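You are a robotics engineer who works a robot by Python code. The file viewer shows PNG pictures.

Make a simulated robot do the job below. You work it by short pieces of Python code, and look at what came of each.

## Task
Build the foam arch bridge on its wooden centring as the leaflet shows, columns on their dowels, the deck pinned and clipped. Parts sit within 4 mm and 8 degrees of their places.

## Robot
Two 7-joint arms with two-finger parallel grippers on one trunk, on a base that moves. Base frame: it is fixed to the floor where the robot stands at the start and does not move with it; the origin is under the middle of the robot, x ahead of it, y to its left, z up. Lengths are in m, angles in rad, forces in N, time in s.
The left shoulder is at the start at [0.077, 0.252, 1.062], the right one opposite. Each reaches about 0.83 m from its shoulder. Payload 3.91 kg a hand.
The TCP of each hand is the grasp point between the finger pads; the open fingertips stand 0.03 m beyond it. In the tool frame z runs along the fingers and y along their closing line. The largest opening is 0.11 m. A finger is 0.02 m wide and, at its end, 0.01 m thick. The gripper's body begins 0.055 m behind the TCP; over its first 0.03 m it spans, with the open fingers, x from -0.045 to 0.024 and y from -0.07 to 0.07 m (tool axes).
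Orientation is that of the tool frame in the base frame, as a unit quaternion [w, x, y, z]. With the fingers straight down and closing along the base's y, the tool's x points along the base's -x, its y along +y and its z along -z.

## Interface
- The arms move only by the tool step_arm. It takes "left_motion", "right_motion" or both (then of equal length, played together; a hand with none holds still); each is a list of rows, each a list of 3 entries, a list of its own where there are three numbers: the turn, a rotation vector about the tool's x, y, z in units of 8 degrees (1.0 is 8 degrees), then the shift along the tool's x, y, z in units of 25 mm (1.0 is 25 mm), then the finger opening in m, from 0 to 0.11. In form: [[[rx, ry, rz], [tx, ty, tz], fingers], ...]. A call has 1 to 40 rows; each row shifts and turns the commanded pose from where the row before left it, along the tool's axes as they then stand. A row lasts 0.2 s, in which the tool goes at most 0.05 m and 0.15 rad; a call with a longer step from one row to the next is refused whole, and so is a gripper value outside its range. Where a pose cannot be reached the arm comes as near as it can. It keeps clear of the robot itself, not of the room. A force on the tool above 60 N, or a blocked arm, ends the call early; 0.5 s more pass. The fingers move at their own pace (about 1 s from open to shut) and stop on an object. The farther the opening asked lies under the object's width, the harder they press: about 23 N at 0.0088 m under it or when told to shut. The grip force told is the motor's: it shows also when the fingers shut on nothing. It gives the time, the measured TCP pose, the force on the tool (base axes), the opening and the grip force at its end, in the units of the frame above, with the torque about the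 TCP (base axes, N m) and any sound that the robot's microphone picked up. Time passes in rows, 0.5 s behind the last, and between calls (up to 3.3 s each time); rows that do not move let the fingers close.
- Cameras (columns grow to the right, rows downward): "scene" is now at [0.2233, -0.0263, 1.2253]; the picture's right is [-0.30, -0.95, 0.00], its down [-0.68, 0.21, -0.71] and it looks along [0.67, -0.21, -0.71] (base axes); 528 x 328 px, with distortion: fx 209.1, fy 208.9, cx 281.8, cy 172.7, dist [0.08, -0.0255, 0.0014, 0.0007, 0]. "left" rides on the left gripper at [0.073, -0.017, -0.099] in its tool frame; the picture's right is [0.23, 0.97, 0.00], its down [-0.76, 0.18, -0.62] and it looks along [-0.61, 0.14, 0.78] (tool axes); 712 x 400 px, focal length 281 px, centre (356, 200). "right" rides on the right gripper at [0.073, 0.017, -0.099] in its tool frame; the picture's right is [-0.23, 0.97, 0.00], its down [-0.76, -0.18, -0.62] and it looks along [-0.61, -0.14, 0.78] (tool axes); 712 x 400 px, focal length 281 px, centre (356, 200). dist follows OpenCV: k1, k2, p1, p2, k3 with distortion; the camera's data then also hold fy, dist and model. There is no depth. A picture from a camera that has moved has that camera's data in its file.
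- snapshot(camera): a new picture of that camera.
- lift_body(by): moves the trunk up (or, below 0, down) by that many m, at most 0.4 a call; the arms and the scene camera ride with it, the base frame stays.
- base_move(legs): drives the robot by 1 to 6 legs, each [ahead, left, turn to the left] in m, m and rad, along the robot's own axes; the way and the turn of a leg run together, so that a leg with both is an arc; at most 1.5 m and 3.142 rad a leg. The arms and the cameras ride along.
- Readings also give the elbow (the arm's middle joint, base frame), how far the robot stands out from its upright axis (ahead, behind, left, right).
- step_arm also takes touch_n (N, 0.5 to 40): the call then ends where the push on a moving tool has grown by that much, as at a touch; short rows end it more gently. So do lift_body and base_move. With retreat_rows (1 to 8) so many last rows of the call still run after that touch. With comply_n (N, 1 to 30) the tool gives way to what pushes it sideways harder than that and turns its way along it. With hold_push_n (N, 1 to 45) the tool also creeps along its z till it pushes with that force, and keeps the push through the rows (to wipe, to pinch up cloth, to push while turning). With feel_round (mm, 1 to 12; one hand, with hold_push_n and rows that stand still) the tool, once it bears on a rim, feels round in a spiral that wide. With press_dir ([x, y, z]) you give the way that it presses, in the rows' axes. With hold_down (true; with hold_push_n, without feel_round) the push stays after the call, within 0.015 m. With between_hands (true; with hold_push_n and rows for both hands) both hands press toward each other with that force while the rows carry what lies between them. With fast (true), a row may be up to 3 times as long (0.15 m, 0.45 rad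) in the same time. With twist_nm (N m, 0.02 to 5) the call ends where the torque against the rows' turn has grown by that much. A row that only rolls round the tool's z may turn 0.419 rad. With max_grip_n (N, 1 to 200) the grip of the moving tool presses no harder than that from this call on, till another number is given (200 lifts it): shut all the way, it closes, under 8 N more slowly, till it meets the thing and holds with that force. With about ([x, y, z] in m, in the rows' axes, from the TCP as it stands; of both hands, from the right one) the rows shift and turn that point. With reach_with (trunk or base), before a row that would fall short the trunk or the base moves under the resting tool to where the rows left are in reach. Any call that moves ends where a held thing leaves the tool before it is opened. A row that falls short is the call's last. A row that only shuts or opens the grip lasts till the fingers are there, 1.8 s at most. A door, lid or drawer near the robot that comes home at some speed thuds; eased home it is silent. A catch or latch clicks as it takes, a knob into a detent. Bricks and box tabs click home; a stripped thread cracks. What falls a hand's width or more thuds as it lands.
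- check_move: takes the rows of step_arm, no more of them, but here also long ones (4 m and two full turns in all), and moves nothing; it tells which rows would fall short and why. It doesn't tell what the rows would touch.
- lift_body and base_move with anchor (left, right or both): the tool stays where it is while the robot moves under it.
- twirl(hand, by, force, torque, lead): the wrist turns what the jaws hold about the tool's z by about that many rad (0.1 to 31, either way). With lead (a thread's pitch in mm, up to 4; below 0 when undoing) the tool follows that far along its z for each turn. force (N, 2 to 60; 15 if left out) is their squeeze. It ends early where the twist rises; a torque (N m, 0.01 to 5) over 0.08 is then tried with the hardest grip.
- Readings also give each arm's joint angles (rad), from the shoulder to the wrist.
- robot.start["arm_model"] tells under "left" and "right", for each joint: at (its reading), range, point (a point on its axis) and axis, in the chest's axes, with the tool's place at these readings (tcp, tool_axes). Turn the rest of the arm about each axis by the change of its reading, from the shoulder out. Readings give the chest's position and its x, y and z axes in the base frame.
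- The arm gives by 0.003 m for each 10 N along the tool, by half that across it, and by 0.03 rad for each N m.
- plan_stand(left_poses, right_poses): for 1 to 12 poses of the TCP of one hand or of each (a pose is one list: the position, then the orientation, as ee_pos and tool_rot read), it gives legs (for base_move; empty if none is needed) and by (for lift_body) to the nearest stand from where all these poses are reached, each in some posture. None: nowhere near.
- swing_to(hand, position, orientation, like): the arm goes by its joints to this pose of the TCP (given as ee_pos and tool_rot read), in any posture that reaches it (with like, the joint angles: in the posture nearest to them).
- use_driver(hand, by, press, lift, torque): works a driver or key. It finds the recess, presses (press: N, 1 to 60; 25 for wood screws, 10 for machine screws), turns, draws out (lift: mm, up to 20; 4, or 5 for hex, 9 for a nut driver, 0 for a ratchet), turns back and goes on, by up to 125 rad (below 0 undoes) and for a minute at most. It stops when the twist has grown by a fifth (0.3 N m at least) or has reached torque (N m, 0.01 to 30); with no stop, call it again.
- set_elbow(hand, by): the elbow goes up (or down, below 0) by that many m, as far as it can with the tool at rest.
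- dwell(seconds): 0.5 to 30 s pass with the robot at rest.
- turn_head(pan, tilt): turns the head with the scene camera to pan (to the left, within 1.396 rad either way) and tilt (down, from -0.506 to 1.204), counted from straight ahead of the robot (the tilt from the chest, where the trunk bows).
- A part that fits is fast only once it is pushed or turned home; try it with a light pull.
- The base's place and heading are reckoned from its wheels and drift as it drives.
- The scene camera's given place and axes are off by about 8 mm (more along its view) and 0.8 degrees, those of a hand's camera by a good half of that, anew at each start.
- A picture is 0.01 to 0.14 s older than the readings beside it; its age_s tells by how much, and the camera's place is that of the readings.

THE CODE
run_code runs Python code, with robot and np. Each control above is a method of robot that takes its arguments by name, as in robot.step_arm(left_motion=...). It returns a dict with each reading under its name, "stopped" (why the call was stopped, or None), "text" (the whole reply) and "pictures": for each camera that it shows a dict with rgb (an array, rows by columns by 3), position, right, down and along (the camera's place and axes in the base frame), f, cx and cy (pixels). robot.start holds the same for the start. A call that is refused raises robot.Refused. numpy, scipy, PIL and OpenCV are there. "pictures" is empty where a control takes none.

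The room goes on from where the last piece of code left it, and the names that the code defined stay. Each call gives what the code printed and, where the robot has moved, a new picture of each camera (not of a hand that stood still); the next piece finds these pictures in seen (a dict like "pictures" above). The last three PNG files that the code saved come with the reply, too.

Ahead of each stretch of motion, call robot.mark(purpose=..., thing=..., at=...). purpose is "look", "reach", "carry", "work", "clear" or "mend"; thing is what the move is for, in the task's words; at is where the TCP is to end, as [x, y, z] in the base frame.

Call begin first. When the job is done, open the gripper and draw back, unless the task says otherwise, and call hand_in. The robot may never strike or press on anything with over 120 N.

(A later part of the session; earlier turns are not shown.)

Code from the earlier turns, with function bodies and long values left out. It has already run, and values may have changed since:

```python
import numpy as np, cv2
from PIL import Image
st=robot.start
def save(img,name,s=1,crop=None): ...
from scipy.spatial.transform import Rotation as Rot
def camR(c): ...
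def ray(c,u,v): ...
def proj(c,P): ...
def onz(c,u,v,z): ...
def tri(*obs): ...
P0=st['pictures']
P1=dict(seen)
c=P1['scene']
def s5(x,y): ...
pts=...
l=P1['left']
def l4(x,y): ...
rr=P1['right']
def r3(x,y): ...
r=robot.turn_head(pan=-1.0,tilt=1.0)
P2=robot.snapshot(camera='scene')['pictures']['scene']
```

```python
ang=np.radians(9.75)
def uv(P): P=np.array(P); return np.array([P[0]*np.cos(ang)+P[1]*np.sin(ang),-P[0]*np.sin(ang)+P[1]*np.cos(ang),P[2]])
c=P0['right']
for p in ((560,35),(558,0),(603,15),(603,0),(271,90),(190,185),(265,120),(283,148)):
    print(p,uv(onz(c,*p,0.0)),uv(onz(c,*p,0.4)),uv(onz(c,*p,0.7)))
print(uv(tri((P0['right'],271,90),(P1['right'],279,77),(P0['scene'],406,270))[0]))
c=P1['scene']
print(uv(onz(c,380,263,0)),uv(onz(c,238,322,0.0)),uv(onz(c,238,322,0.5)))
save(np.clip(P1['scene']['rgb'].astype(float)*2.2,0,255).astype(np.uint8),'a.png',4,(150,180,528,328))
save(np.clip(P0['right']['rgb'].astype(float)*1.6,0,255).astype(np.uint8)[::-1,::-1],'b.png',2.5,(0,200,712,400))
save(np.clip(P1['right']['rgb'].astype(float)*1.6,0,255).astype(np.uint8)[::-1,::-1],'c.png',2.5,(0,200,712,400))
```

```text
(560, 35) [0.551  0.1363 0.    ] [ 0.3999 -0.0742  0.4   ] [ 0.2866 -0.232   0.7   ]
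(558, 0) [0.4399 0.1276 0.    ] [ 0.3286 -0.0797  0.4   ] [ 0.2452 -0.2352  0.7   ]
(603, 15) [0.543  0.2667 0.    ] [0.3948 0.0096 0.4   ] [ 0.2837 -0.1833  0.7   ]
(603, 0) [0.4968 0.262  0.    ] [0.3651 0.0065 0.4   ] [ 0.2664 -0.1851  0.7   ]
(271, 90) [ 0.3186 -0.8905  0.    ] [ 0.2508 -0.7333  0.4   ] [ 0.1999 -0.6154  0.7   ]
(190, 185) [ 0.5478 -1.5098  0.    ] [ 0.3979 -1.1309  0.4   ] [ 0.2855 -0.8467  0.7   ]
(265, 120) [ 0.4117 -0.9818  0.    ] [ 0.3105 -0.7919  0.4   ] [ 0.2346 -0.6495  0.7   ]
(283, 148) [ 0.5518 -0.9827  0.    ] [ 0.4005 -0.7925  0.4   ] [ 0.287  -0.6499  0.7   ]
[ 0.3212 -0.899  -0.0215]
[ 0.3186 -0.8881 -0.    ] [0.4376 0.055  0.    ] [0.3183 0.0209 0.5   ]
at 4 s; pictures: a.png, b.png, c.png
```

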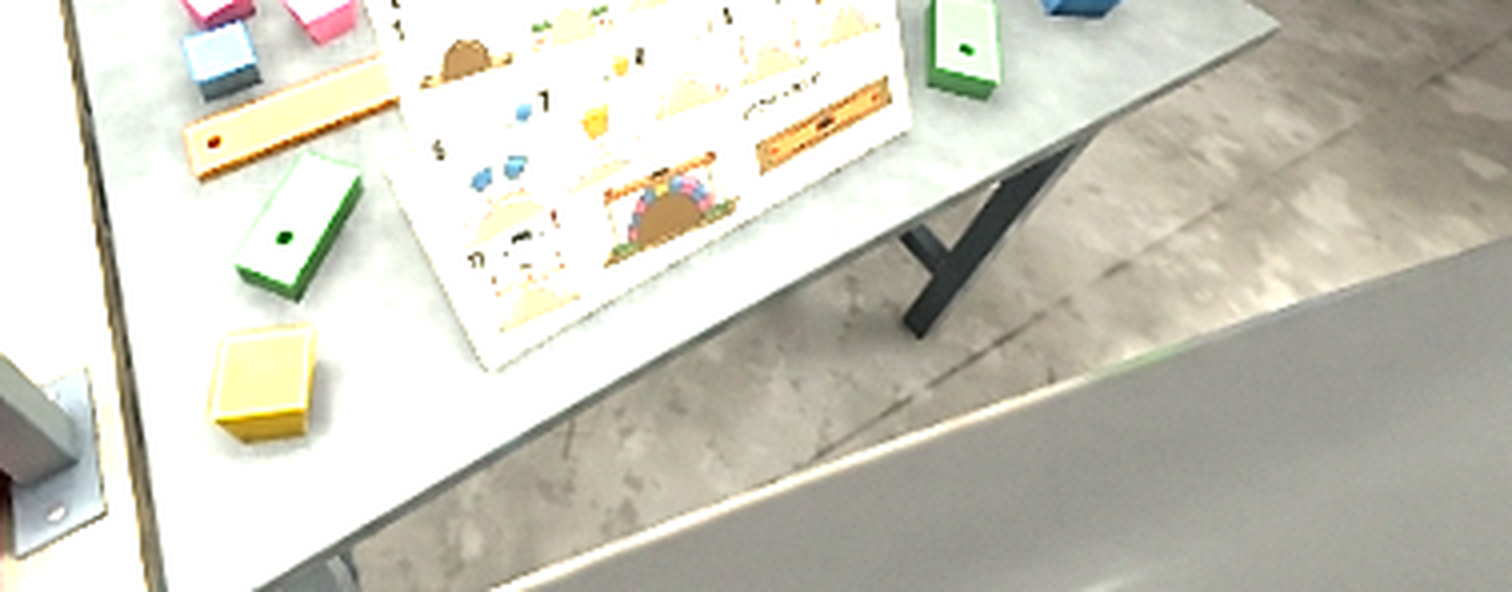

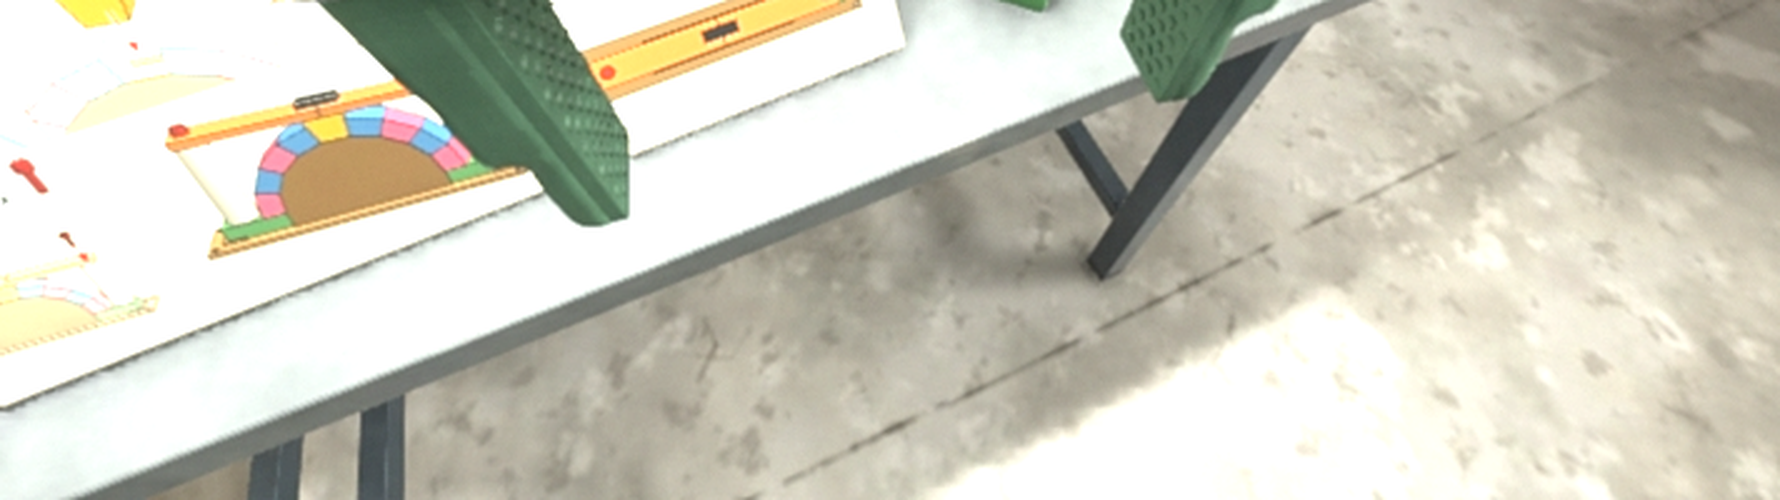

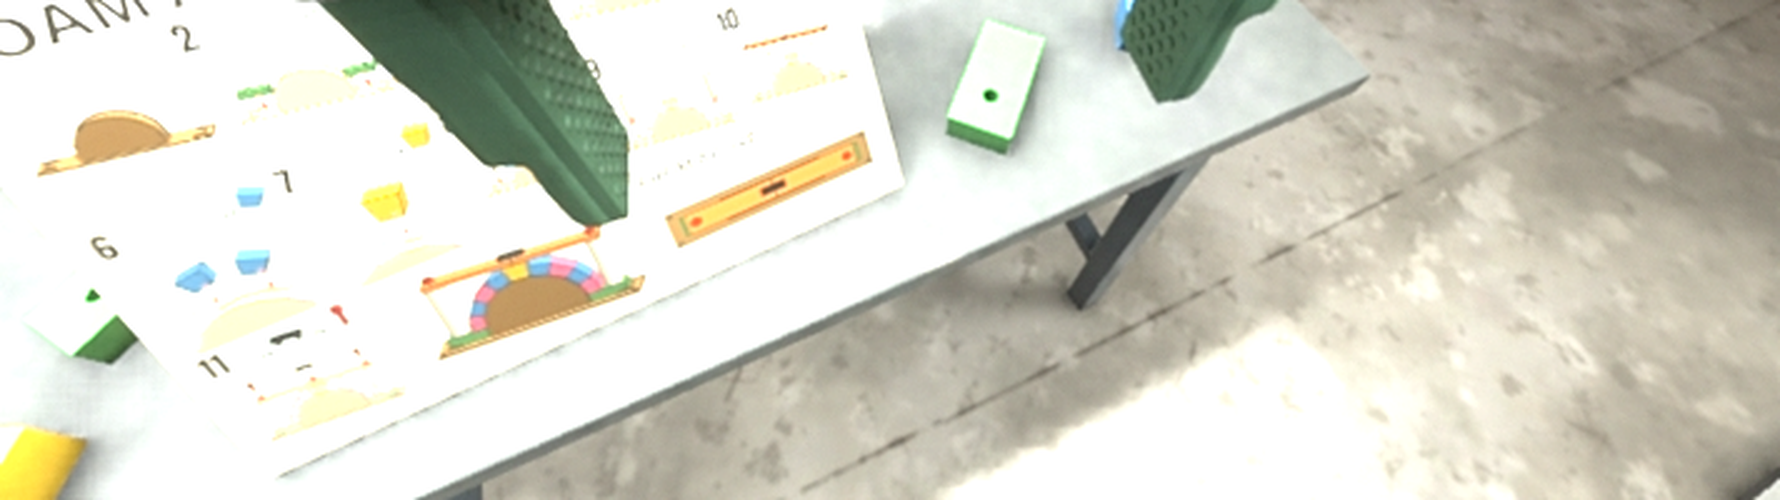

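```python
def xy(p): return np.array([p[0]*np.cos(ang)-p[1]*np.sin(ang),p[0]*np.sin(ang)+p[1]*np.cos(ang),p[2]])
def q2R(q): return Rot.from_quat([q[1],q[2],q[3],q[0]]).as_matrix()
def R2q(R): x,y,z,w=Rot.from_matrix(R).as_quat(); return [float(w),float(x),float(y),float(z)]
def Rz(a): return Rot.from_rotvec([0,0,a]).as_matrix()
def Rx(a): return Rot.from_rotvec([a,0,0]).as_matrix()
def Ry(a): return Rot.from_rotvec([0,a,0]).as_matrix()
RD=np.diag([-1.,1,-1])
AM=st['arm_model']
def fk(hand,q):
    m=AM[hand]; R=np.eye(3); t=np.zeros(3); pts=[]; axs=[]
    for i in range(7):
        p=np.array(m['point'][i]); a=np.array(m['axis'][i]); a=a/np.linalg.norm(a)
        pts.append(R@p+t); axs.append(R@a)
        Ri=Rot.from_rotvec(a*(q[i]-m['at'][i])).as_matrix()
        t=R@(p-Ri@p)+t; R=R@Ri
    return R@np.array(m['tcp'])+t, R@np.array(m['tool_axes']).T, np.array(pts), np.array(axs)
def chest(r): return np.array(r['chest position']),np.array(r['chest axes']).T
for h in ('left','right'):
    cp,cR=chest(r); p,R,pts,_=fk(h,r[h+'_joint angles'])
    print(cp+cR@p,r[h+'_ee_pos'],np.degrees(Rot.from_matrix((cR@R).T@q2R(r[h+'_tool_rot'])).as_rotvec()),cp+cR@pts[3],r[h+'_elbow'])
def pose(p,yaw): return [float(a) for a in xy(p)]+R2q(Rz(ang+np.radians(yaw))@RD)
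print(robot.plan_stand(left_poses=[pose((.65,-.46,.83),-90),pose((.81,-.38,.82),0)],right_poses=[pose((.65,-.8,.83),90),pose((.78,-.84,.82),0)])['text'])
print(robot.plan_stand(left_poses=[pose((.65,-.46,.83),-90)],right_poses=[pose((.65,-.8,.83),90)])['text'])
```

```text
[0.5582 0.2589 1.2028] [0.5581, 0.2597, 1.2021] [-0.1068 -0.0416  0.1227] [0.3098 0.3928 1.2689] [0.3098, 0.3906, 1.269]
[ 0.2781 -0.4399  1.2037] [0.2779, -0.4397, 1.2031] [ 0.0023  0.0019 -0.0839] [ 0.0354 -0.5854  1.2696] [0.0347, -0.5862, 1.2703]
legs: [[0.3, -0.45, 0.0]]
by: -0.1
legs: [[0.225, -0.3, 0.0]]
by: -0.2
at 4 s; pictures: scene
```

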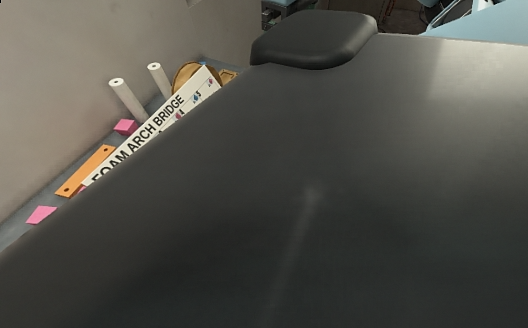

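```python
for u in (0.8,0.85,0.9,0.95,1.0,1.1,1.2):
    a=robot.plan_stand(left_poses=[pose((u,-.25,.9),0)],right_poses=[pose((u,-.7,.9),0)])
    print(u,a['text'].replace('\n',' '), uv([a['legs'][0][0],a['legs'][0][1],0]) if a.get('legs') else None)
print('device',uv(tri((P0['scene'],51,279),(P1['scene'],146,257))[0]),uv(tri((P0['left'],690,330),(P1['left'],548,180))[0]))
```

```text
0.8 legs: [[0.3, -0.375, 0.0], [0.0, 0.0, 0.262]] by: -0.1 [ 0.2322 -0.4204  0.    ]
0.85 legs: [[0.3, -0.375, 0.0], [0.0, 0.0, 0.262]] by: -0.1 [ 0.2322 -0.4204  0.    ]
0.9 legs: None by: None None
0.95 legs: None by: None None
1.0 legs: None by: None None
1.1 legs: None by: None None
1.2 legs: None by: None None
device [0.4246 0.1358 0.9509] [0.6943 0.397  1.0206]
at 4 s; pictures: scene
```

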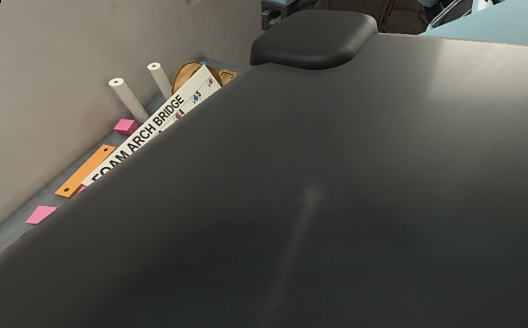

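```python
def pose2(p,pitch): return [float(a) for a in xy(p)]+R2q(Rz(ang)@Ry(np.radians(pitch))@RD)
for u,pt in ((.7,0),(.74,0),(0.78,0),(.78,10),(.78,20),(.78,30),(.76,45)):
    a=robot.plan_stand(left_poses=[pose2((u,-.25,.9),pt)],right_poses=[pose2((u,-.7,.9),pt)])
    print(u,pt,a['text'].replace('\n',' '), uv([a['legs'][0][0],a['legs'][0][1],0]) if a.get('legs') else None)
# free floor for comparison
for x,y in ((0.9,-1.6),(1.1,-1.6),(-1.0,0),(0.2,-1.5)):
    a=robot.plan_stand(right_poses=[[x,y,1.0,0,0,1,0]]); print(x,y,a['text'].replace('\n',' '))
```

```text
0.7 0 legs: [[0.225, -0.225, 0.0]] by: -0.2 [ 0.1836 -0.2599  0.    ]
0.74 0 legs: [[0.3, -0.45, 0.0]] by: -0.1 [ 0.2195 -0.4943  0.    ]
0.78 0 legs: [[0.3, -0.375, 0.0], [0.0, 0.0, 0.262]] by: -0.1 [ 0.2322 -0.4204  0.    ]
0.78 10 legs: [[0.3, -0.375, 0.0], [0.0, 0.0, 0.262]] by: -0.1 [ 0.2322 -0.4204  0.    ]
0.78 20 legs: [[0.3, -0.375, 0.0], [0.0, 0.0, 0.262]] by: -0.1 [ 0.2322 -0.4204  0.    ]
0.78 30 legs: None by: None None
0.76 45 legs: None by: None None
0.9 -1.6 legs: [[0.45, -1.2, 0.0]] by: 0.0
1.1 -1.6 legs: [[0.75, -1.05, 0.0]] by: 0.0
-1.0 0 legs: [[-0.525, 0.15, 0.0]] by: 0.0
0.2 -1.5 legs: [[0.15, -0.75, 0.0]] by: 0.0
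at 4 s; pictures: scene
```

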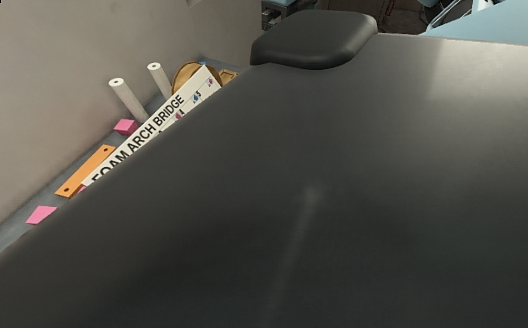

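```python
robot.mark(purpose='reach',thing='wooden centring',at=[float(a) for a in xy((0.47,-0.92,1.2))])
robot.turn_head(pan=-0.12,tilt=0.8)
r=robot.base_move(legs=[[0,-0.40,0.168],[0.222,-0.083,0]])
print(r['text']); print(uv([r['robot x, y, heading'][0],r['robot x, y, heading'][1],0]))
def snap(cams=('scene','left','right')):
    return {c:robot.snapshot(camera=c)['pictures'][c] for c in cams}
P3=snap()
save(P3['scene']['rgb'],'a.png',3.4)
```

```text
t: 11.9
left_ee_pos: [0.7726, -0.0957, 1.2021]
left_tool_rot: [-0.003, -0.091, 0.996, -0.002]
left_ft_force: [0.2, -0.3, 0.1]
left_moment: [0.0, -0.01, -0.01]
left_opening: 0.1101
left_grip_force: 0.0
left_joint angles: [1.709, 0.517, -1.086, 1.161, 1.365, -2.009, 0.6]
left_elbow: [0.5065, -0.0067, 1.2675]
right_ee_pos: [0.6215, -0.8319, 1.2023]
right_tool_rot: [0.0, -0.089, 0.996, 0.003]
right_ft_force: [0.5, -0.2, 0.0]
right_moment: [0.0, -0.01, 0.01]
right_opening: 0.1101
right_grip_force: 0.0
right_joint angles: [1.073, 1.566, -0.459, 2.154, -1.295, 1.958, -2.499]
right_elbow: [0.4034, -1.0175, 1.2706]
trunk travel left (down, up): [-0.509, 0.005]
robot x, y, heading: [0.2679, -0.4493, 0.174]
stands out: [0.612, 0.28, 0.472, 0.652]
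chest position: [0.257, -0.4527, 1.2589]
chest axes: [[0.9739, 0.1756, -0.1435], [-0.1774, 0.9841, 0.0002], [0.1413, 0.0253, 0.9896]]
head pan, tilt: [-0.122, 0.801]
[ 0.1879 -0.4882  0.    ]
at 12 s; pictures: scene, right, left, a.png
```

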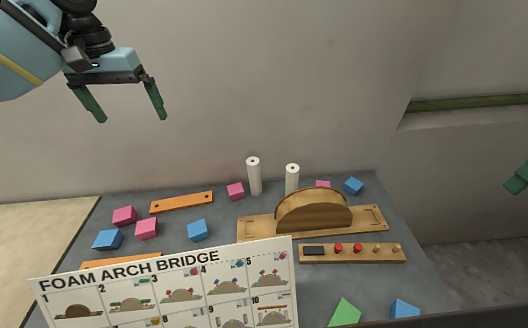

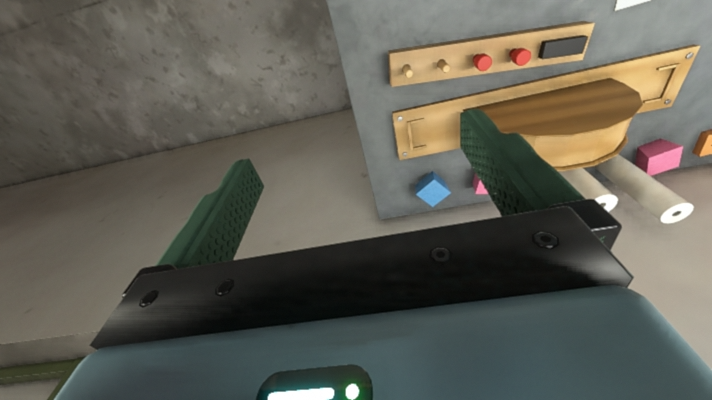

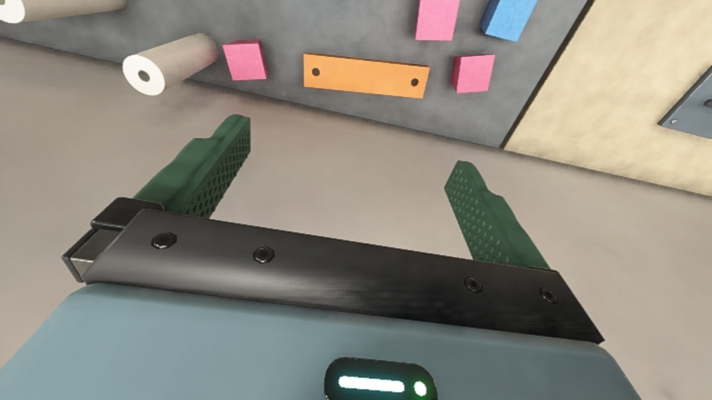

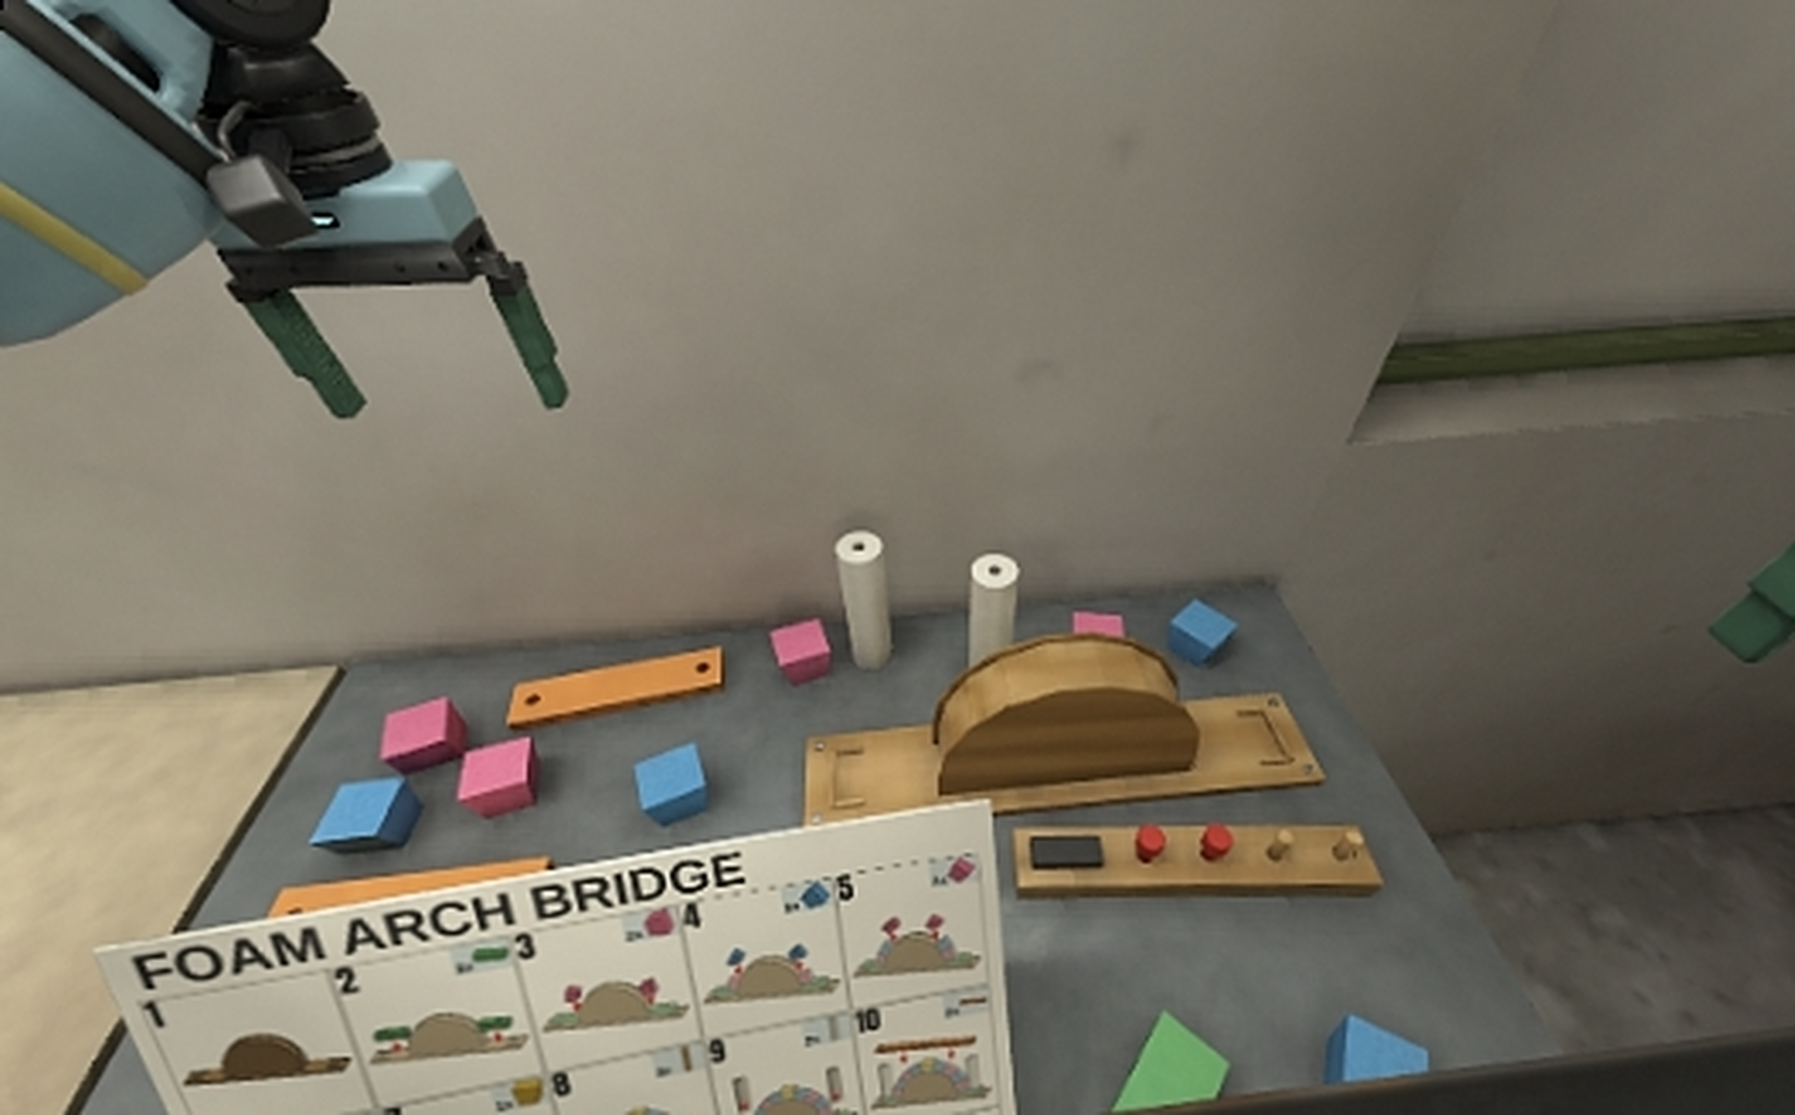

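```python
from PIL import ImageDraw
def zoom(c,box,s,name,flip=False,pts=None,lines=None,gain=1.0,grid=10):
    x0,y0,x1,y1=[int(a) for a in box]
    img=np.clip(c['rgb'].astype(float)*gain,0,255).astype(np.uint8)
    im=Image.fromarray(img).crop((x0,y0,x1,y1)).resize(((x1-x0)*s,(y1-y0)*s),Image.BICUBIC)
    d=ImageDraw.Draw(im)
    T=lambda p:((p[0]-x0+.5)*s,(p[1]-y0+.5)*s)
    if grid:
        for x in range((x0//grid+1)*grid,x1,grid):
            X=T((x,0))[0]; d.line([(X,0),(X,6)],fill=(255,255,0)); d.text((X-8,7),str(x),fill=(255,255,0))
        for y in range((y0//grid+1)*grid,y1,grid):
            Y=T((0,y))[1]; d.line([(0,Y),(6,Y)],fill=(255,255,0)); d.text((8,Y-5),str(y),fill=(255,255,0))
    if lines is not None:
        for L in lines: d.line([T(p) for p in L],fill=(0,255,255),width=1)
    if pts is not None:
        for p in pts:
            X,Y=T(p); d.line([(X-4,Y),(X+4,Y)],fill=(255,0,255)); d.line([(X,Y-4),(X,Y+4)],fill=(255,0,255))
    im.save(name)
zoom(P3['right'],(380,0,712,230),5,'a.png')
zoom(P3['scene'],(215,145,415,275),8,'b.png',gain=1.3)
zoom(P3['left'],(110,0,550,110),4,'c.png')
```

```text
at 12 s; pictures: a.png, b.png, c.png
```

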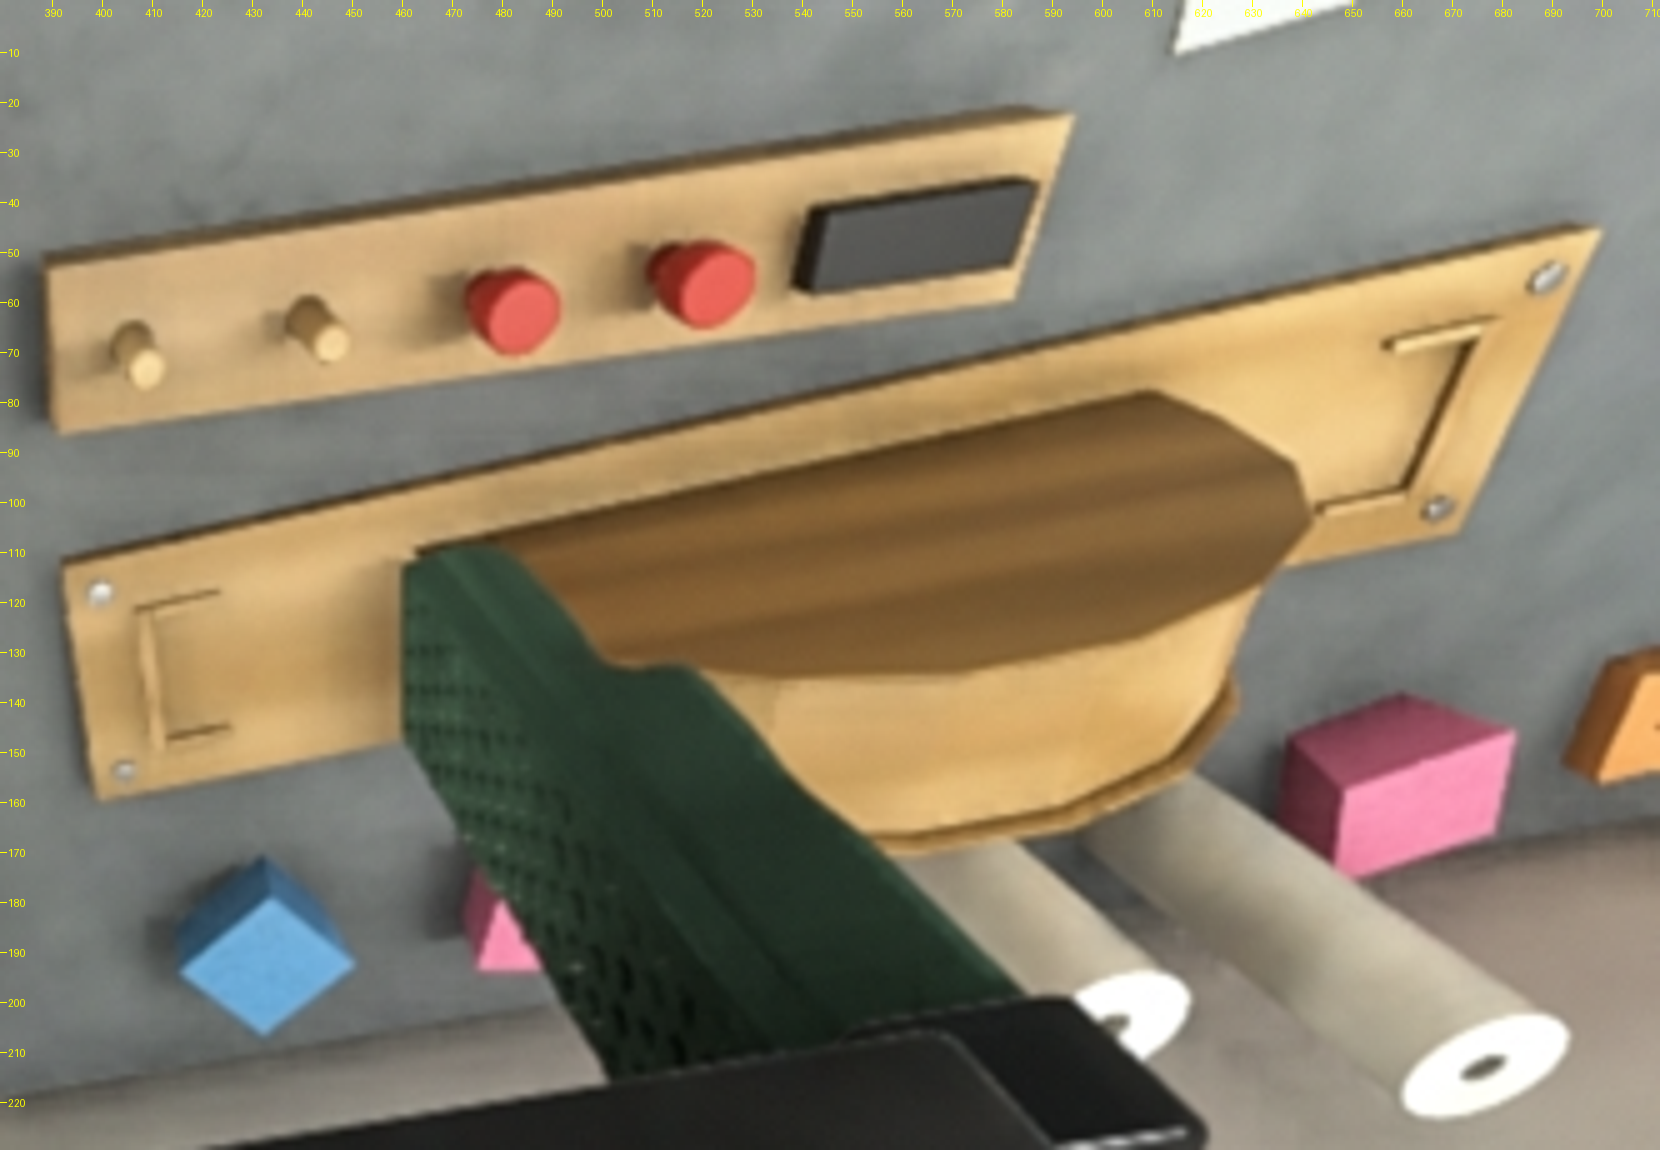

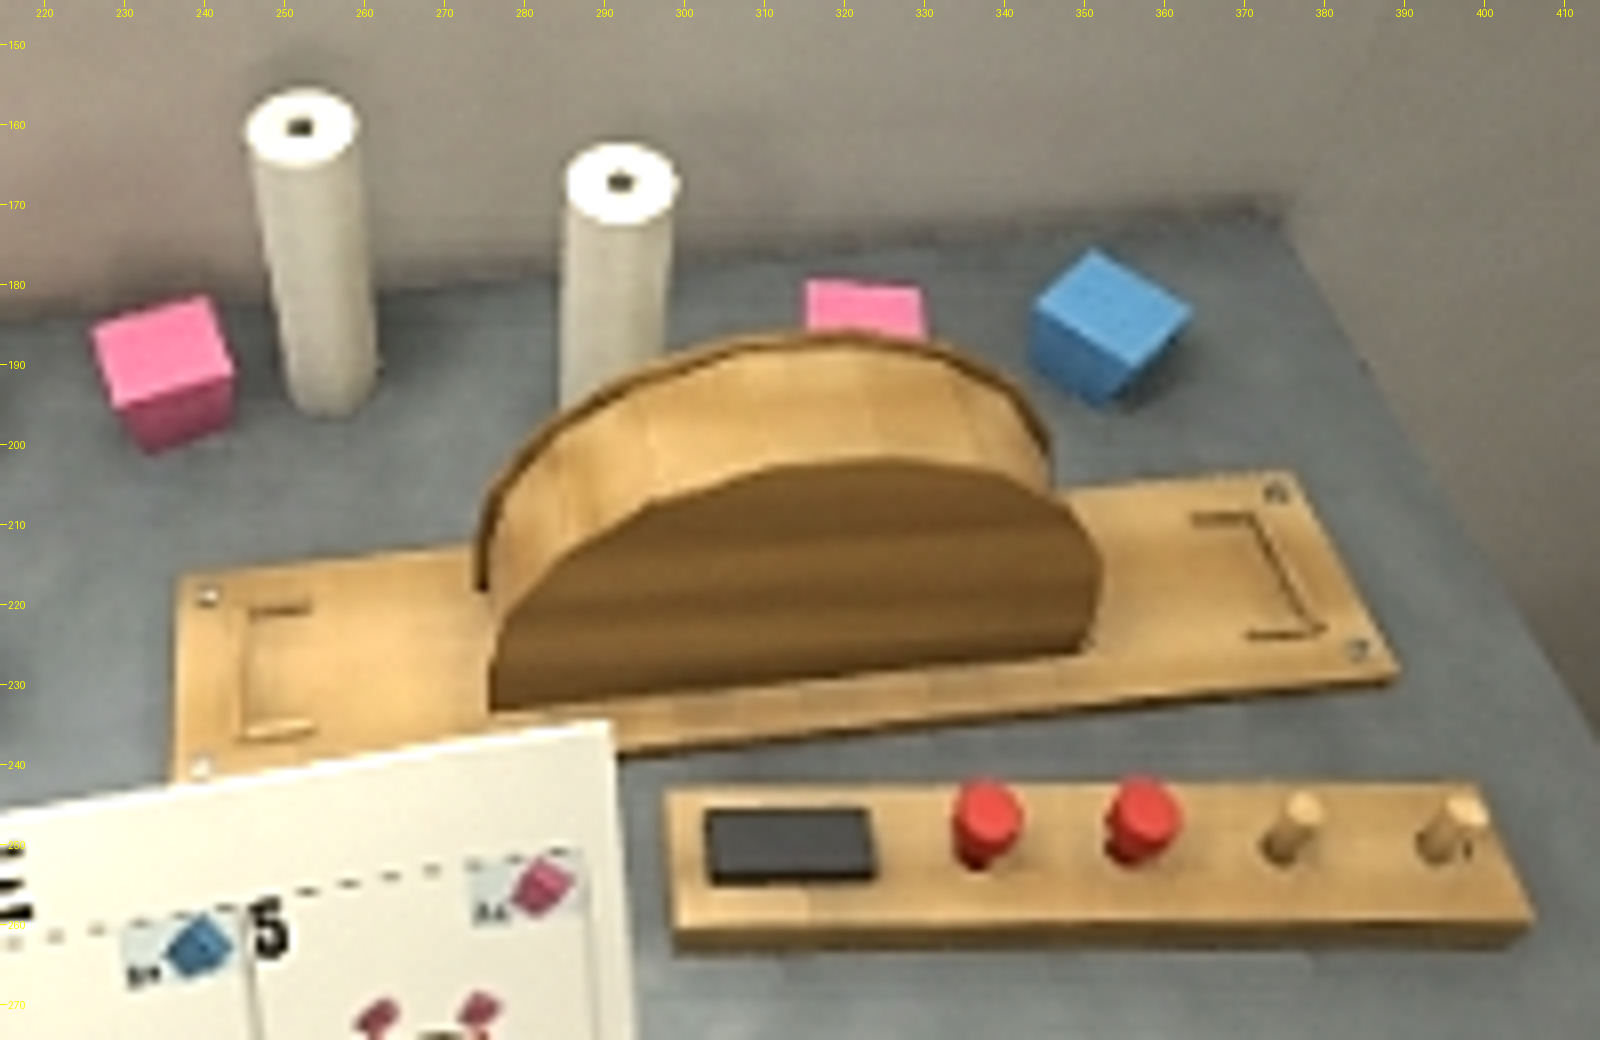

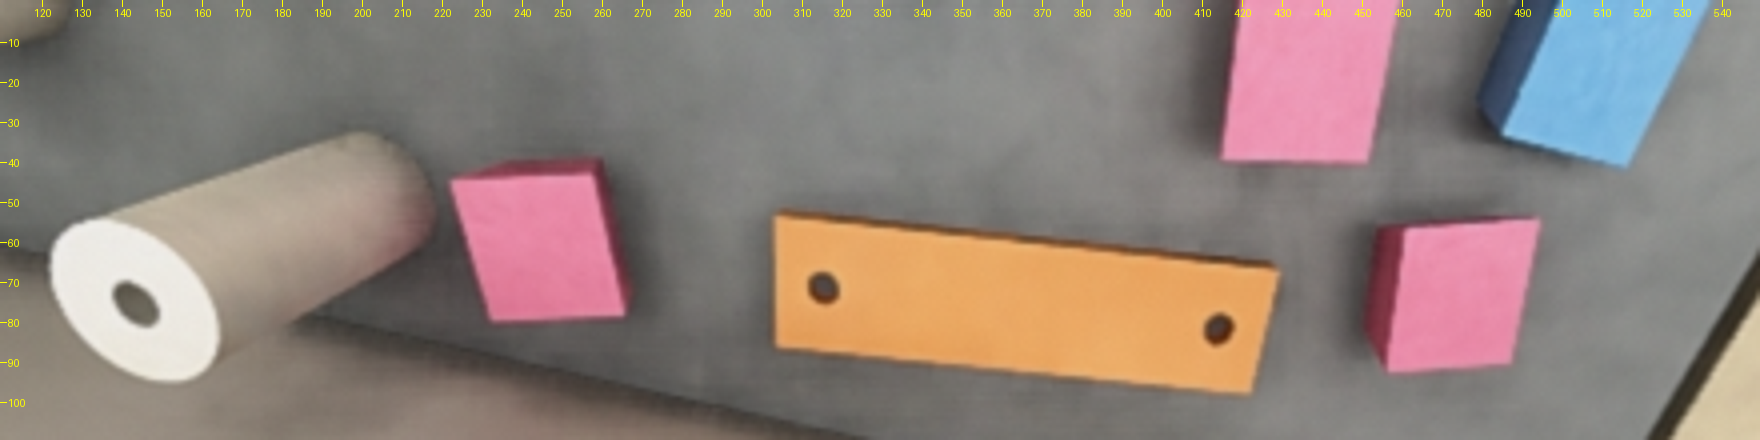

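```python
A=lambda X,Y:(P3['right'],380+X/5-.5,Y/5-.5)
B=lambda X,Y:(P3['scene'],215+X/8-.5,145+Y/8-.5)
C=lambda X,Y:(P3['left'],110+X/4-.5,Y/4-.5)
M=dict(sRF=(A(100,592),B(1358,650)),sRB=(A(124,770),B(1276,493)),sLF=(A(1546,276),B(201,768)),sLB=(A(1437,508),B(207,596)),
cRF=(A(63,565),B(1400,672)),cRB=(A(98,800),B(1293,471)),cLB=(A(1460,532),B(178,578)),
d2=(A(146,369),B(1466,812)),d1=(A(331,342),B(1304,808)),p2=(A(521,315),B(1147,807)),p1=(A(714,288),B(990,808)),
col1=(A(1483,1067),B(301,127),C(136,304)),col2=(A(1108,1022),B(621,182)),fBL=(A(1152,390),B(489,712)),fBR=(A(415,550),B(1085,652)),
pc1=(A(1343,790),B(233,383),C(452,180)),pc2=(A(1516,732),B(113,407),C(593,173)),pc3=(A(1495,832),B(92,327),C(625,315)),
bb1=(A(271,897),B(1130,372)),bb2=(A(180,972),B(1193,314)),bb3=(A(263,1036),B(1095,248)),bb4=(A(356,963),B(1033,303)),
rk1=(A(48,268),B(1535,918)),rk2=(A(58,435),B(1478,782)),rk3=(A(1075,113),B(673,925)),rk4=(A(1015,298),B(663,790)))
for k,o in M.items():
    P,e=tri(*o); print(k,uv(P),e)
r=robot.dwell(seconds=0.5)
print(r['right_ee_pos'],r['right_tool_rot'])
for h in ('left','right'):
    c=P3[h]; R=q2R(r[h+'_tool_rot']); print(R.T@(c['position']-np.array(r[h+'_ee_pos'])),R.T@camR(c))
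```

```text
sRF [ 0.6149 -0.8747  0.8059] [0.0017, 0.0017]
sRB [ 0.6917 -0.8745  0.8058] [0.0026, 0.0026]
sLF [ 0.6161 -0.4013  0.8009] [0.0026, 0.0026]
sLB [ 0.6937 -0.4014  0.8008] [0.003, 0.003]
cRF [ 0.6026 -0.8863  0.8064] [0.0026, 0.0026]
cRB [ 0.7022 -0.8865  0.8067] [0.0022, 0.0022]
cLB [ 0.7054 -0.3885  0.7998] [0.0025, 0.0025]
d2 [ 0.5281 -0.8556  0.8509] [0.0011, 0.0011]
d1 [ 0.5338 -0.8004  0.8506] [0.002, 0.002]
p2 [ 0.5387 -0.7454  0.8514] [0.0023, 0.0023]
p1 [ 0.5439 -0.6902  0.8509] [0.0024, 0.0024]
col1 [ 0.816  -0.4587  0.9562] [0.0038, 0.0033, 0.0006]
col2 [ 0.7669 -0.5866  0.9565] [0.004, 0.004]
fBL [ 0.6255 -0.5167  0.8026] [0.0025, 0.0025]
fBR [ 0.6231 -0.7628  0.8091] [0.0018, 0.0018]
pc1 [ 0.793  -0.4149  0.8267] [0.0021, 0.0011, 0.0029]
pc2 [ 0.7786 -0.3631  0.8305] [0.0036, 0.003, 0.0019]
pc3 [ 0.8267 -0.35    0.8308] [0.0039, 0.0032, 0.0013]
bb1 [ 0.7497 -0.8243  0.8277] [0.0016, 0.0016]
bb2 [ 0.7783 -0.8644  0.8303] [0.0018, 0.0018]
bb3 [ 0.8213 -0.8323  0.8325] [0.0029, 0.0029]
bb4 [ 0.7903 -0.7917  0.8318] [0.003, 0.003]
rk1 [ 0.501  -0.8783  0.8206] [0.0015, 0.0015]
rk2 [ 0.55   -0.8828  0.8233] [0.001, 0.001]
rk3 [ 0.5291 -0.575   0.8153] [0.0025, 0.0025]
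rk4 [ 0.5789 -0.5796  0.8165] [0.0023, 0.0023]
[0.621, -0.832, 1.2027] [0.001, -0.089, 0.996, 0.002]
[ 0.0728 -0.0156 -0.097 ] [[ 0.2272 -0.7615 -0.607 ]
 [ 0.9739  0.1775  0.1418]
 [-0.0001 -0.6235  0.7818]]
[ 0.0731  0.0155 -0.0995] [[-0.2273 -0.7632 -0.6048]
 [ 0.9738 -0.1784 -0.1407]
 [-0.0006 -0.6211  0.7838]]
at 12 s; pictures: scene
```

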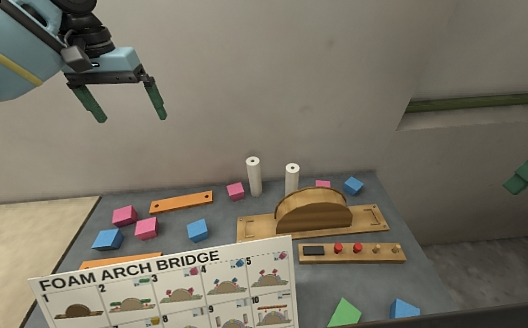

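```python
src=r'''
import numpy as np, cv2
from scipy.spatial.transform import Rotation as Rot
from scipy.spatial import ConvexHull
from scipy.ndimage import map_coordinates
RT=Rz(-ang)
def rv(w): return cv2.Rodrigues(np.array(w,float))[0]
X={}; PR={}; VIEWS={}
def setp(n,val,sig,mean=None):
    X[n]=np.array(val,float).ravel().copy(); PR[n]=(X[n].copy() if mean is None else np.array(mean,float),np.ones(len(X[n]))*np.array(sig,float))
CAMP={'left':np.array([0.073,-0.0165,-0.099]),'right':np.array([0.073,0.0165,-0.099])}
def _cr(s):
    a=np.array([-0.6068,s*0.1418,0.7821]);a/=np.linalg.norm(a); r=np.array([s*0.2276,0.9738,0]); r-=a*(a@r); r/=np.linalg.norm(r)
    return np.array([r,np.cross(a,r),a]).T
CAMR={'left':_cr(1),'right':_cr(-1)}
def addview(name,cam,pic,objs,opening=0.11,occ=()):
    v=dict(name=name,cam=cam,pic=pic,objs=list(objs),opening=opening,occ=list(occ),obs={},pts=[])
    p=RT@np.array(pic['position']); R=RT@camR(pic); U,_,Vt=np.linalg.svd(R); R=U@Vt
    if cam=='scene': v['Rt'],v['pt']=R,p
    else: v['Rt']=R@CAMR[cam].T; v['pt']=p-v['Rt']@CAMP[cam]
    v['img']=cv2.GaussianBlur(pic['rgb'].astype(np.float32),(0,0),0.5)
    setp('v_'+name,np.zeros(6),[.0005]*3+[.0018]*3 if cam!='scene' else [.001]*3+[.003]*3)
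    VIEWS[name]=v; return v
def toolpose(v,X):
    d=X['v_'+v['name']]; return v['Rt']@rv(d[3:]), v['pt']+d[:3]
def campose(v,X):
    R,p=toolpose(v,X); d=X['c_'+v['cam']]
    if v['cam']=='scene': return R@rv(d[3:6]), p+R@d[:3]
    return R@CAMR[v['cam']]@rv(d[3:6]), p+R@(CAMP[v['cam']]+d[:3])
def vproj(v,P,X=X):
    R,p=campose(v,X); q=(np.atleast_2d(P)-p)@R; c=v['pic']; z=np.maximum(q[:,2],1e-3)
    x=q[:,0]/z; y=q[:,1]/z
    if 'dist' in c:
        k1,k2,p1,p2,k3=c['dist']; r2=x*x+y*y; a=1+k1*r2+k2*r2**2+k3*r2**3
        x,y=x*a+2*p1*x*y+p2*(r2+2*x*x), y*a+p1*(r2+2*y*y)+2*p2*x*y
    d=X['c_'+v['cam']]; s=1+d[6]
    return np.stack([s*c['f']*x+c['cx']+d[7],s*c.get('fy',c['f'])*y+c['cy']+d[7]],1)
def vcam(v):
    R,p=campose(v,X); c={k:a for k,a in v['pic'].items()}; d=X['c_'+v['cam']]
    c.update(position=p,right=R[:,0],down=R[:,1],along=R[:,2],f=c['f']*(1+d[6]),cx=c['cx']+d[7],cy=c['cy']+d[7])
    if 'fy' in c: c['fy']=c['fy']*(1+d[6])
    return c
# objects: OBJ[name]=(fn,deps); fn(X,v)->(segs Nx2x3, list of convex vertex sets)
OBJ={}
def loop(P): P=np.asarray(P); return np.stack([P,np.roll(P,-1,0)],1)
def chain(P): P=np.asarray(P); return np.stack([P[:-1],P[1:]],1)
def prism(A,B): return np.concatenate([loop(A),loop(B),np.stack([A,B],1)])
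def rect(x0,x1,y0,y1,z): return np.array([[x0,y0,z],[x1,y0,z],[x1,y1,z],[x0,y1,z]])
def box(x0,x1,y0,y1,z0,z1):
    A,B=rect(x0,x1,y0,y1,z0),rect(x0,x1,y0,y1,z1); return prism(A,B),np.concatenate([A,B])
_t=np.linspace(0,2*np.pi,33)[:-1]
def circ(x,y,z,r): return np.stack([x+r*np.cos(_t),y+r*np.sin(_t),np.full(32,z)],1)
def cyl(x,y,z0,z1,r,cl):
    A,B=circ(x,y,z0,r),circ(x,y,z1,r); d=np.array([cl[0]-x,cl[1]-y]); D=np.linalg.norm(d); a=np.arctan2(d[1],d[0]); b=np.arccos(min(r/max(D,1e-6),1))
    S=np.array([[[x+r*np.cos(a+s*b),y+r*np.sin(a+s*b),z] for z in (z0,z1)] for s in (1,-1)])
    return np.concatenate([loop(A),loop(B),S]),np.concatenate([A,B])
def place(R,p,segs,sol): return np.concatenate(segs)@R.T+p,[s@R.T+p for s in sol]
def grip_solids(v):
    if v['cam']=='scene': return []
    R,p=toolpose(v,X); h=v['opening']/2; out=[]
    for s in (1,-1):
        out.append(box(-.0125,.0125,s*(h-.0002),s*(h+.013),-0.02,.032)[1]@R.T+p)
        out.append(box(-.015,.015,s*(h-.0002),s*(h+.021),-0.06,.008)[1]@R.T+p)
    return out
BODY={'left':[(0,400),(0,330),(58,255),(115,192),(165,202),(562,265),(612,340),(650,400)],'right':[(712,400),(712,340),(622,222),(600,195),(570,201),(130,264),(85,340),(50,400)]}
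def bodymask(cam):
    m=np.zeros((400,712),np.uint8)
    if cam in BODY: cv2.fillPoly(m,[np.array(BODY[cam],np.int32)],1)
    return m
BM={c:bodymask(c) for c in ('left','right','scene')}
def occluded(o,P,solids,eps=0.0004):
    occ=np.zeros(len(P),bool); D=P-o
    for S in solids:
        try: E=ConvexHull(S).equations
        except Exception: continue
        a=E[:,:3]@o+E[:,3]+eps; b=D@E[:,:3].T
        with np.errstate(divide='ignore',invalid='ignore'): t=-a/b
        t0=np.max(np.where(b<0,t,0),1); t1=np.min(np.where(b>0,t,1),1)
        occ|=(np.maximum(t0,0)<np.minimum(t1,1))
    return occ
def samples(v,on,step=2.5,allsol=None):
    segs,_=OBJ[on][0](X,v); R,o=campose(v,X)
    a=vproj(v,segs[:,0]); b=vproj(v,segs[:,1]); L=np.linalg.norm(b-a,axis=1)
    ok=(((segs[:,0]-o)@R[:,2])>0.02)&(((segs[:,1]-o)@R[:,2])>0.02)
    I=[];T=[]
    for i in np.where(ok)[0]:
        n=int(min(L[i]/step,60))
        if n<2:
            if L[i]>0.15 and (L[i]>1.2 or i%int(1.2/L[i]+1)==0): I.append(i);T.append(.5)
        else:
            m=min(2.0/L[i],.3); I+= [i]*n; T+=list(np.linspace(m,1-m,n))
    I=np.array(I,int);T=np.array(T)
    if len(I)==0: return I,T,np.zeros((0,2)),np.zeros((0,2))
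    P=segs[I,0]*(1-T[:,None])+segs[I,1]*T[:,None]; q=vproj(v,P)
    tq=vproj(v,P+(segs[I,1]-segs[I,0])*1e-3)-q; tq/=np.linalg.norm(tq,axis=1)[:,None]+1e-12; n=np.stack([-tq[:,1],tq[:,0]],1)
    H,W=v['img'].shape[:2]; k=(q[:,0]>3)&(q[:,0]<W-4)&(q[:,1]>3)&(q[:,1]<H-4)
    k[k]&=BM[v['cam']][q[k,1].astype(int),q[k,0].astype(int)]==0
    if k.any(): k[k]&=~occluded(o,P[k],allsol+([] if on.startswith('grip') else grip_solids(v)))
    return I[k],T[k],q[k],n[k]
def solids(v):
    s=[]
    for on in v['objs']+v['occ']: s+=OBJ[on][0](X,v)[1]
    return s
def assoc(v,rad,objs=None,thr=5):
    sol=solids(v)
    for on in (objs if objs is not None else v['objs']):
        if on not in v['objs']: continue
        I,T,q,n=samples(v,on,allsol=sol)
        if len(I)==0: v['obs'].pop(on,None); continue
        s=np.arange(-rad-1,rad+1.01,.25); pp=q[:,None]+n[:,None]*s[None,:,None]
        col=np.stack([map_coordinates(v['img'][...,c],[pp[...,1],pp[...,0]],order=1,mode='nearest') for c in range(3)],-1)
        g=np.linalg.norm(col[:,4:]-col[:,:-4],axis=-1); ss=s[2:-2]
        pk=np.zeros_like(g,bool); pk[:,1:-1]=(g[:,1:-1]>=g[:,:-2])&(g[:,1:-1]>g[:,2:])
        sc=np.where(pk&(g>thr),np.sqrt(g)*np.exp(-0.5*(ss/(rad*.8))**2),0); j=sc.argmax(1); ar=np.arange(len(j)); ok=sc[ar,j]>0
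        gm=g[ar,j]; w=np.where((np.abs(ss[None]-ss[j][:,None])<=1.01),np.maximum(g-0.6*gm[:,None],0),0); d=(w*ss).sum(1)/(w.sum(1)+1e-9)
        wt=np.clip(gm/25,0.15,1)
        v['obs'][on]=(I[ok],T[ok],(q+n*d[:,None])[ok],n[ok],wt[ok])
def resid(v,on,X):
    I,T,q,n,w=v['obs'][on]; segs=OBJ[on][0](X,v)[0]
    P=segs[I,0]*(1-T[:,None])+segs[I,1]*T[:,None]
    return ((vproj(v,P,X)-q)*n).sum(1)
COV={}
def gn(views,free,scale=0.6,objs=None,sig=1.0):
    off={};N=0
    for f in free: off[f]=N;N+=len(X[f])
    H=np.zeros((N,N));g=np.zeros(N)
    def acc(fn,deps,wt,robust=True):
        deps=[d for d in dict.fromkeys(deps) if d in off]
        if not deps: return
        r=fn(X)
        if len(r)==0: return
        J=[];ix=[]
        for d in deps:
            for i in range(len(X[d])):
                if PR[d][1][i]<1e-7: continue
                o=X[d][i]; X[d][i]=o+1e-5; J.append((fn(X)-r)/1e-5); X[d][i]=o; ix.append(off[d]+i)
        if not ix: return
        J=np.array(J).T; w=wt/(1+(r/scale)**2)/sig**2 if robust else wt*np.ones(len(r))
        H[np.ix_(ix,ix)]+=J.T@(J*w[:,None]); g[ix]+=J.T@(w*r)
    for vn in views:
        v=VIEWS[vn]; base=['v_'+vn,'c_'+v['cam']]
        for on in v['obs']:
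            if on in v['objs'] and (objs is None or on in objs): acc(lambda X:resid(v,on,X),base+OBJ[on][1],v['obs'][on][4])
        for fn,deps,q,w in v['pts']: acc(lambda X:(vproj(v,fn(X),X)-q).ravel(),base+deps,w,False)
    for f in free:
        m,s=PR[f]; s=np.maximum(s,1e-8); i=np.arange(off[f],off[f]+len(m)); H[i,i]+=1/s**2; g[i]+=(X[f]-m)/s**2
    D=1/np.sqrt(np.diag(H)); Ci=np.linalg.inv(H*D[:,None]*D[None])*D[:,None]*D[None]; dx=-Ci@g
    for f in free:
        sl=slice(off[f],off[f]+len(X[f])); X[f]+=dx[sl]; COV[f]=np.sqrt(np.diag(Ci)[sl])
def fit(views,free,rads=(4,3,2,1.5,1.5),objs=None,its=2):
    for rad in rads:
        for vn in views: assoc(VIEWS[vn],rad,objs)
        for k in range(its): gn(views,free,scale=max(.4,rad/4),objs=objs)
def report(views):
    for vn in views:
        v=VIEWS[vn]; print(vn,' '.join('%s:%d/%.2f'%(on,len(v['obs'][on][0]),np.median(np.abs(resid(v,on,X)))) for on in v['obs'] if on in v['objs'] and len(v['obs'][on][0])), 'dv',np.round(X['v_'+vn]*1000,1))
def show(vn,box_=None,s=4,name='a.png',gain=1.0,over=True,objs=None):
    v=VIEWS[vn]; sol=solids(v); Q=[samples(v,on,step=1.5,allsol=sol)[2] for on in (objs or v['objs'])]; Q=np.concatenate(Q)
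    H,W=v['img'].shape[:2]
    if box_ is None: box_=(max(Q[:,0].min()-15,0),max(Q[:,1].min()-15,0),min(Q[:,0].max()+15,W),min(Q[:,1].max()+15,H))
    if s is None: s=int(max(2,min(10,1500/(box_[2]-box_[0]),1000/(box_[3]-box_[1]))))
    zoom(v['pic'],box_,s,name,gain=gain,grid=10 if s>3 else 20)
    if over:
        im=Image.open(name); d=ImageDraw.Draw(im); x0,y0=int(box_[0]),int(box_[1])
        for p in Q:
            a,b=(p[0]-x0+.5)*s,(p[1]-y0+.5)*s; d.rectangle([a-.5,b-.5,a+.5,b+.5],fill=(0,255,255))
        im.save(name)
def pp(*ns):
    for n in ns: print(n,np.round(X[n]*1000,1),'+-',np.round(COV.get(n,np.zeros(1))*1000,1))
'''
open('fitlib.py','w').write(src); exec(src)
setp('c_left',np.zeros(8),[.003]*3+[.006]*3+[1e-8,.5]); setp('c_right',np.zeros(8),[.003]*3+[.006]*3+[1e-8,.5]); setp('c_scene',np.zeros(8),[.006]*3+[.01]*3+[1e-8,.5])
for c in ('left','right','scene'): X['c_'+c][7]=-.5; PR['c_'+c][0][7]=-.5; PR['c_'+c][1][7]=1e-8
zoom(P3['left'],(100,100,300,240),8,'a.png',gain=1.6)
zoom(P3['left'],(420,140,600,310),7,'b.png',gain=1.6)
cv=vcam(addview('L3','left',P3['left'],[]));v=VIEWS['L3']
R,p=toolpose(v,X)
print(vproj(v,np.array([[x,y,.03] for y in (-.055,-.065,.055,.065) for x in (.01,-.01)])@R.T+p))
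```

```text
[[246.6241 117.021 ]
 [246.9208 153.2221]
 [224.7801 112.357 ]
 [226.9158 149.3057]
 [459.515  162.4759]
 [443.7747 191.7604]
 [476.6831 166.1415]
 [459.8001 194.8977]]
at 12 s; pictures: a.png, b.png
```

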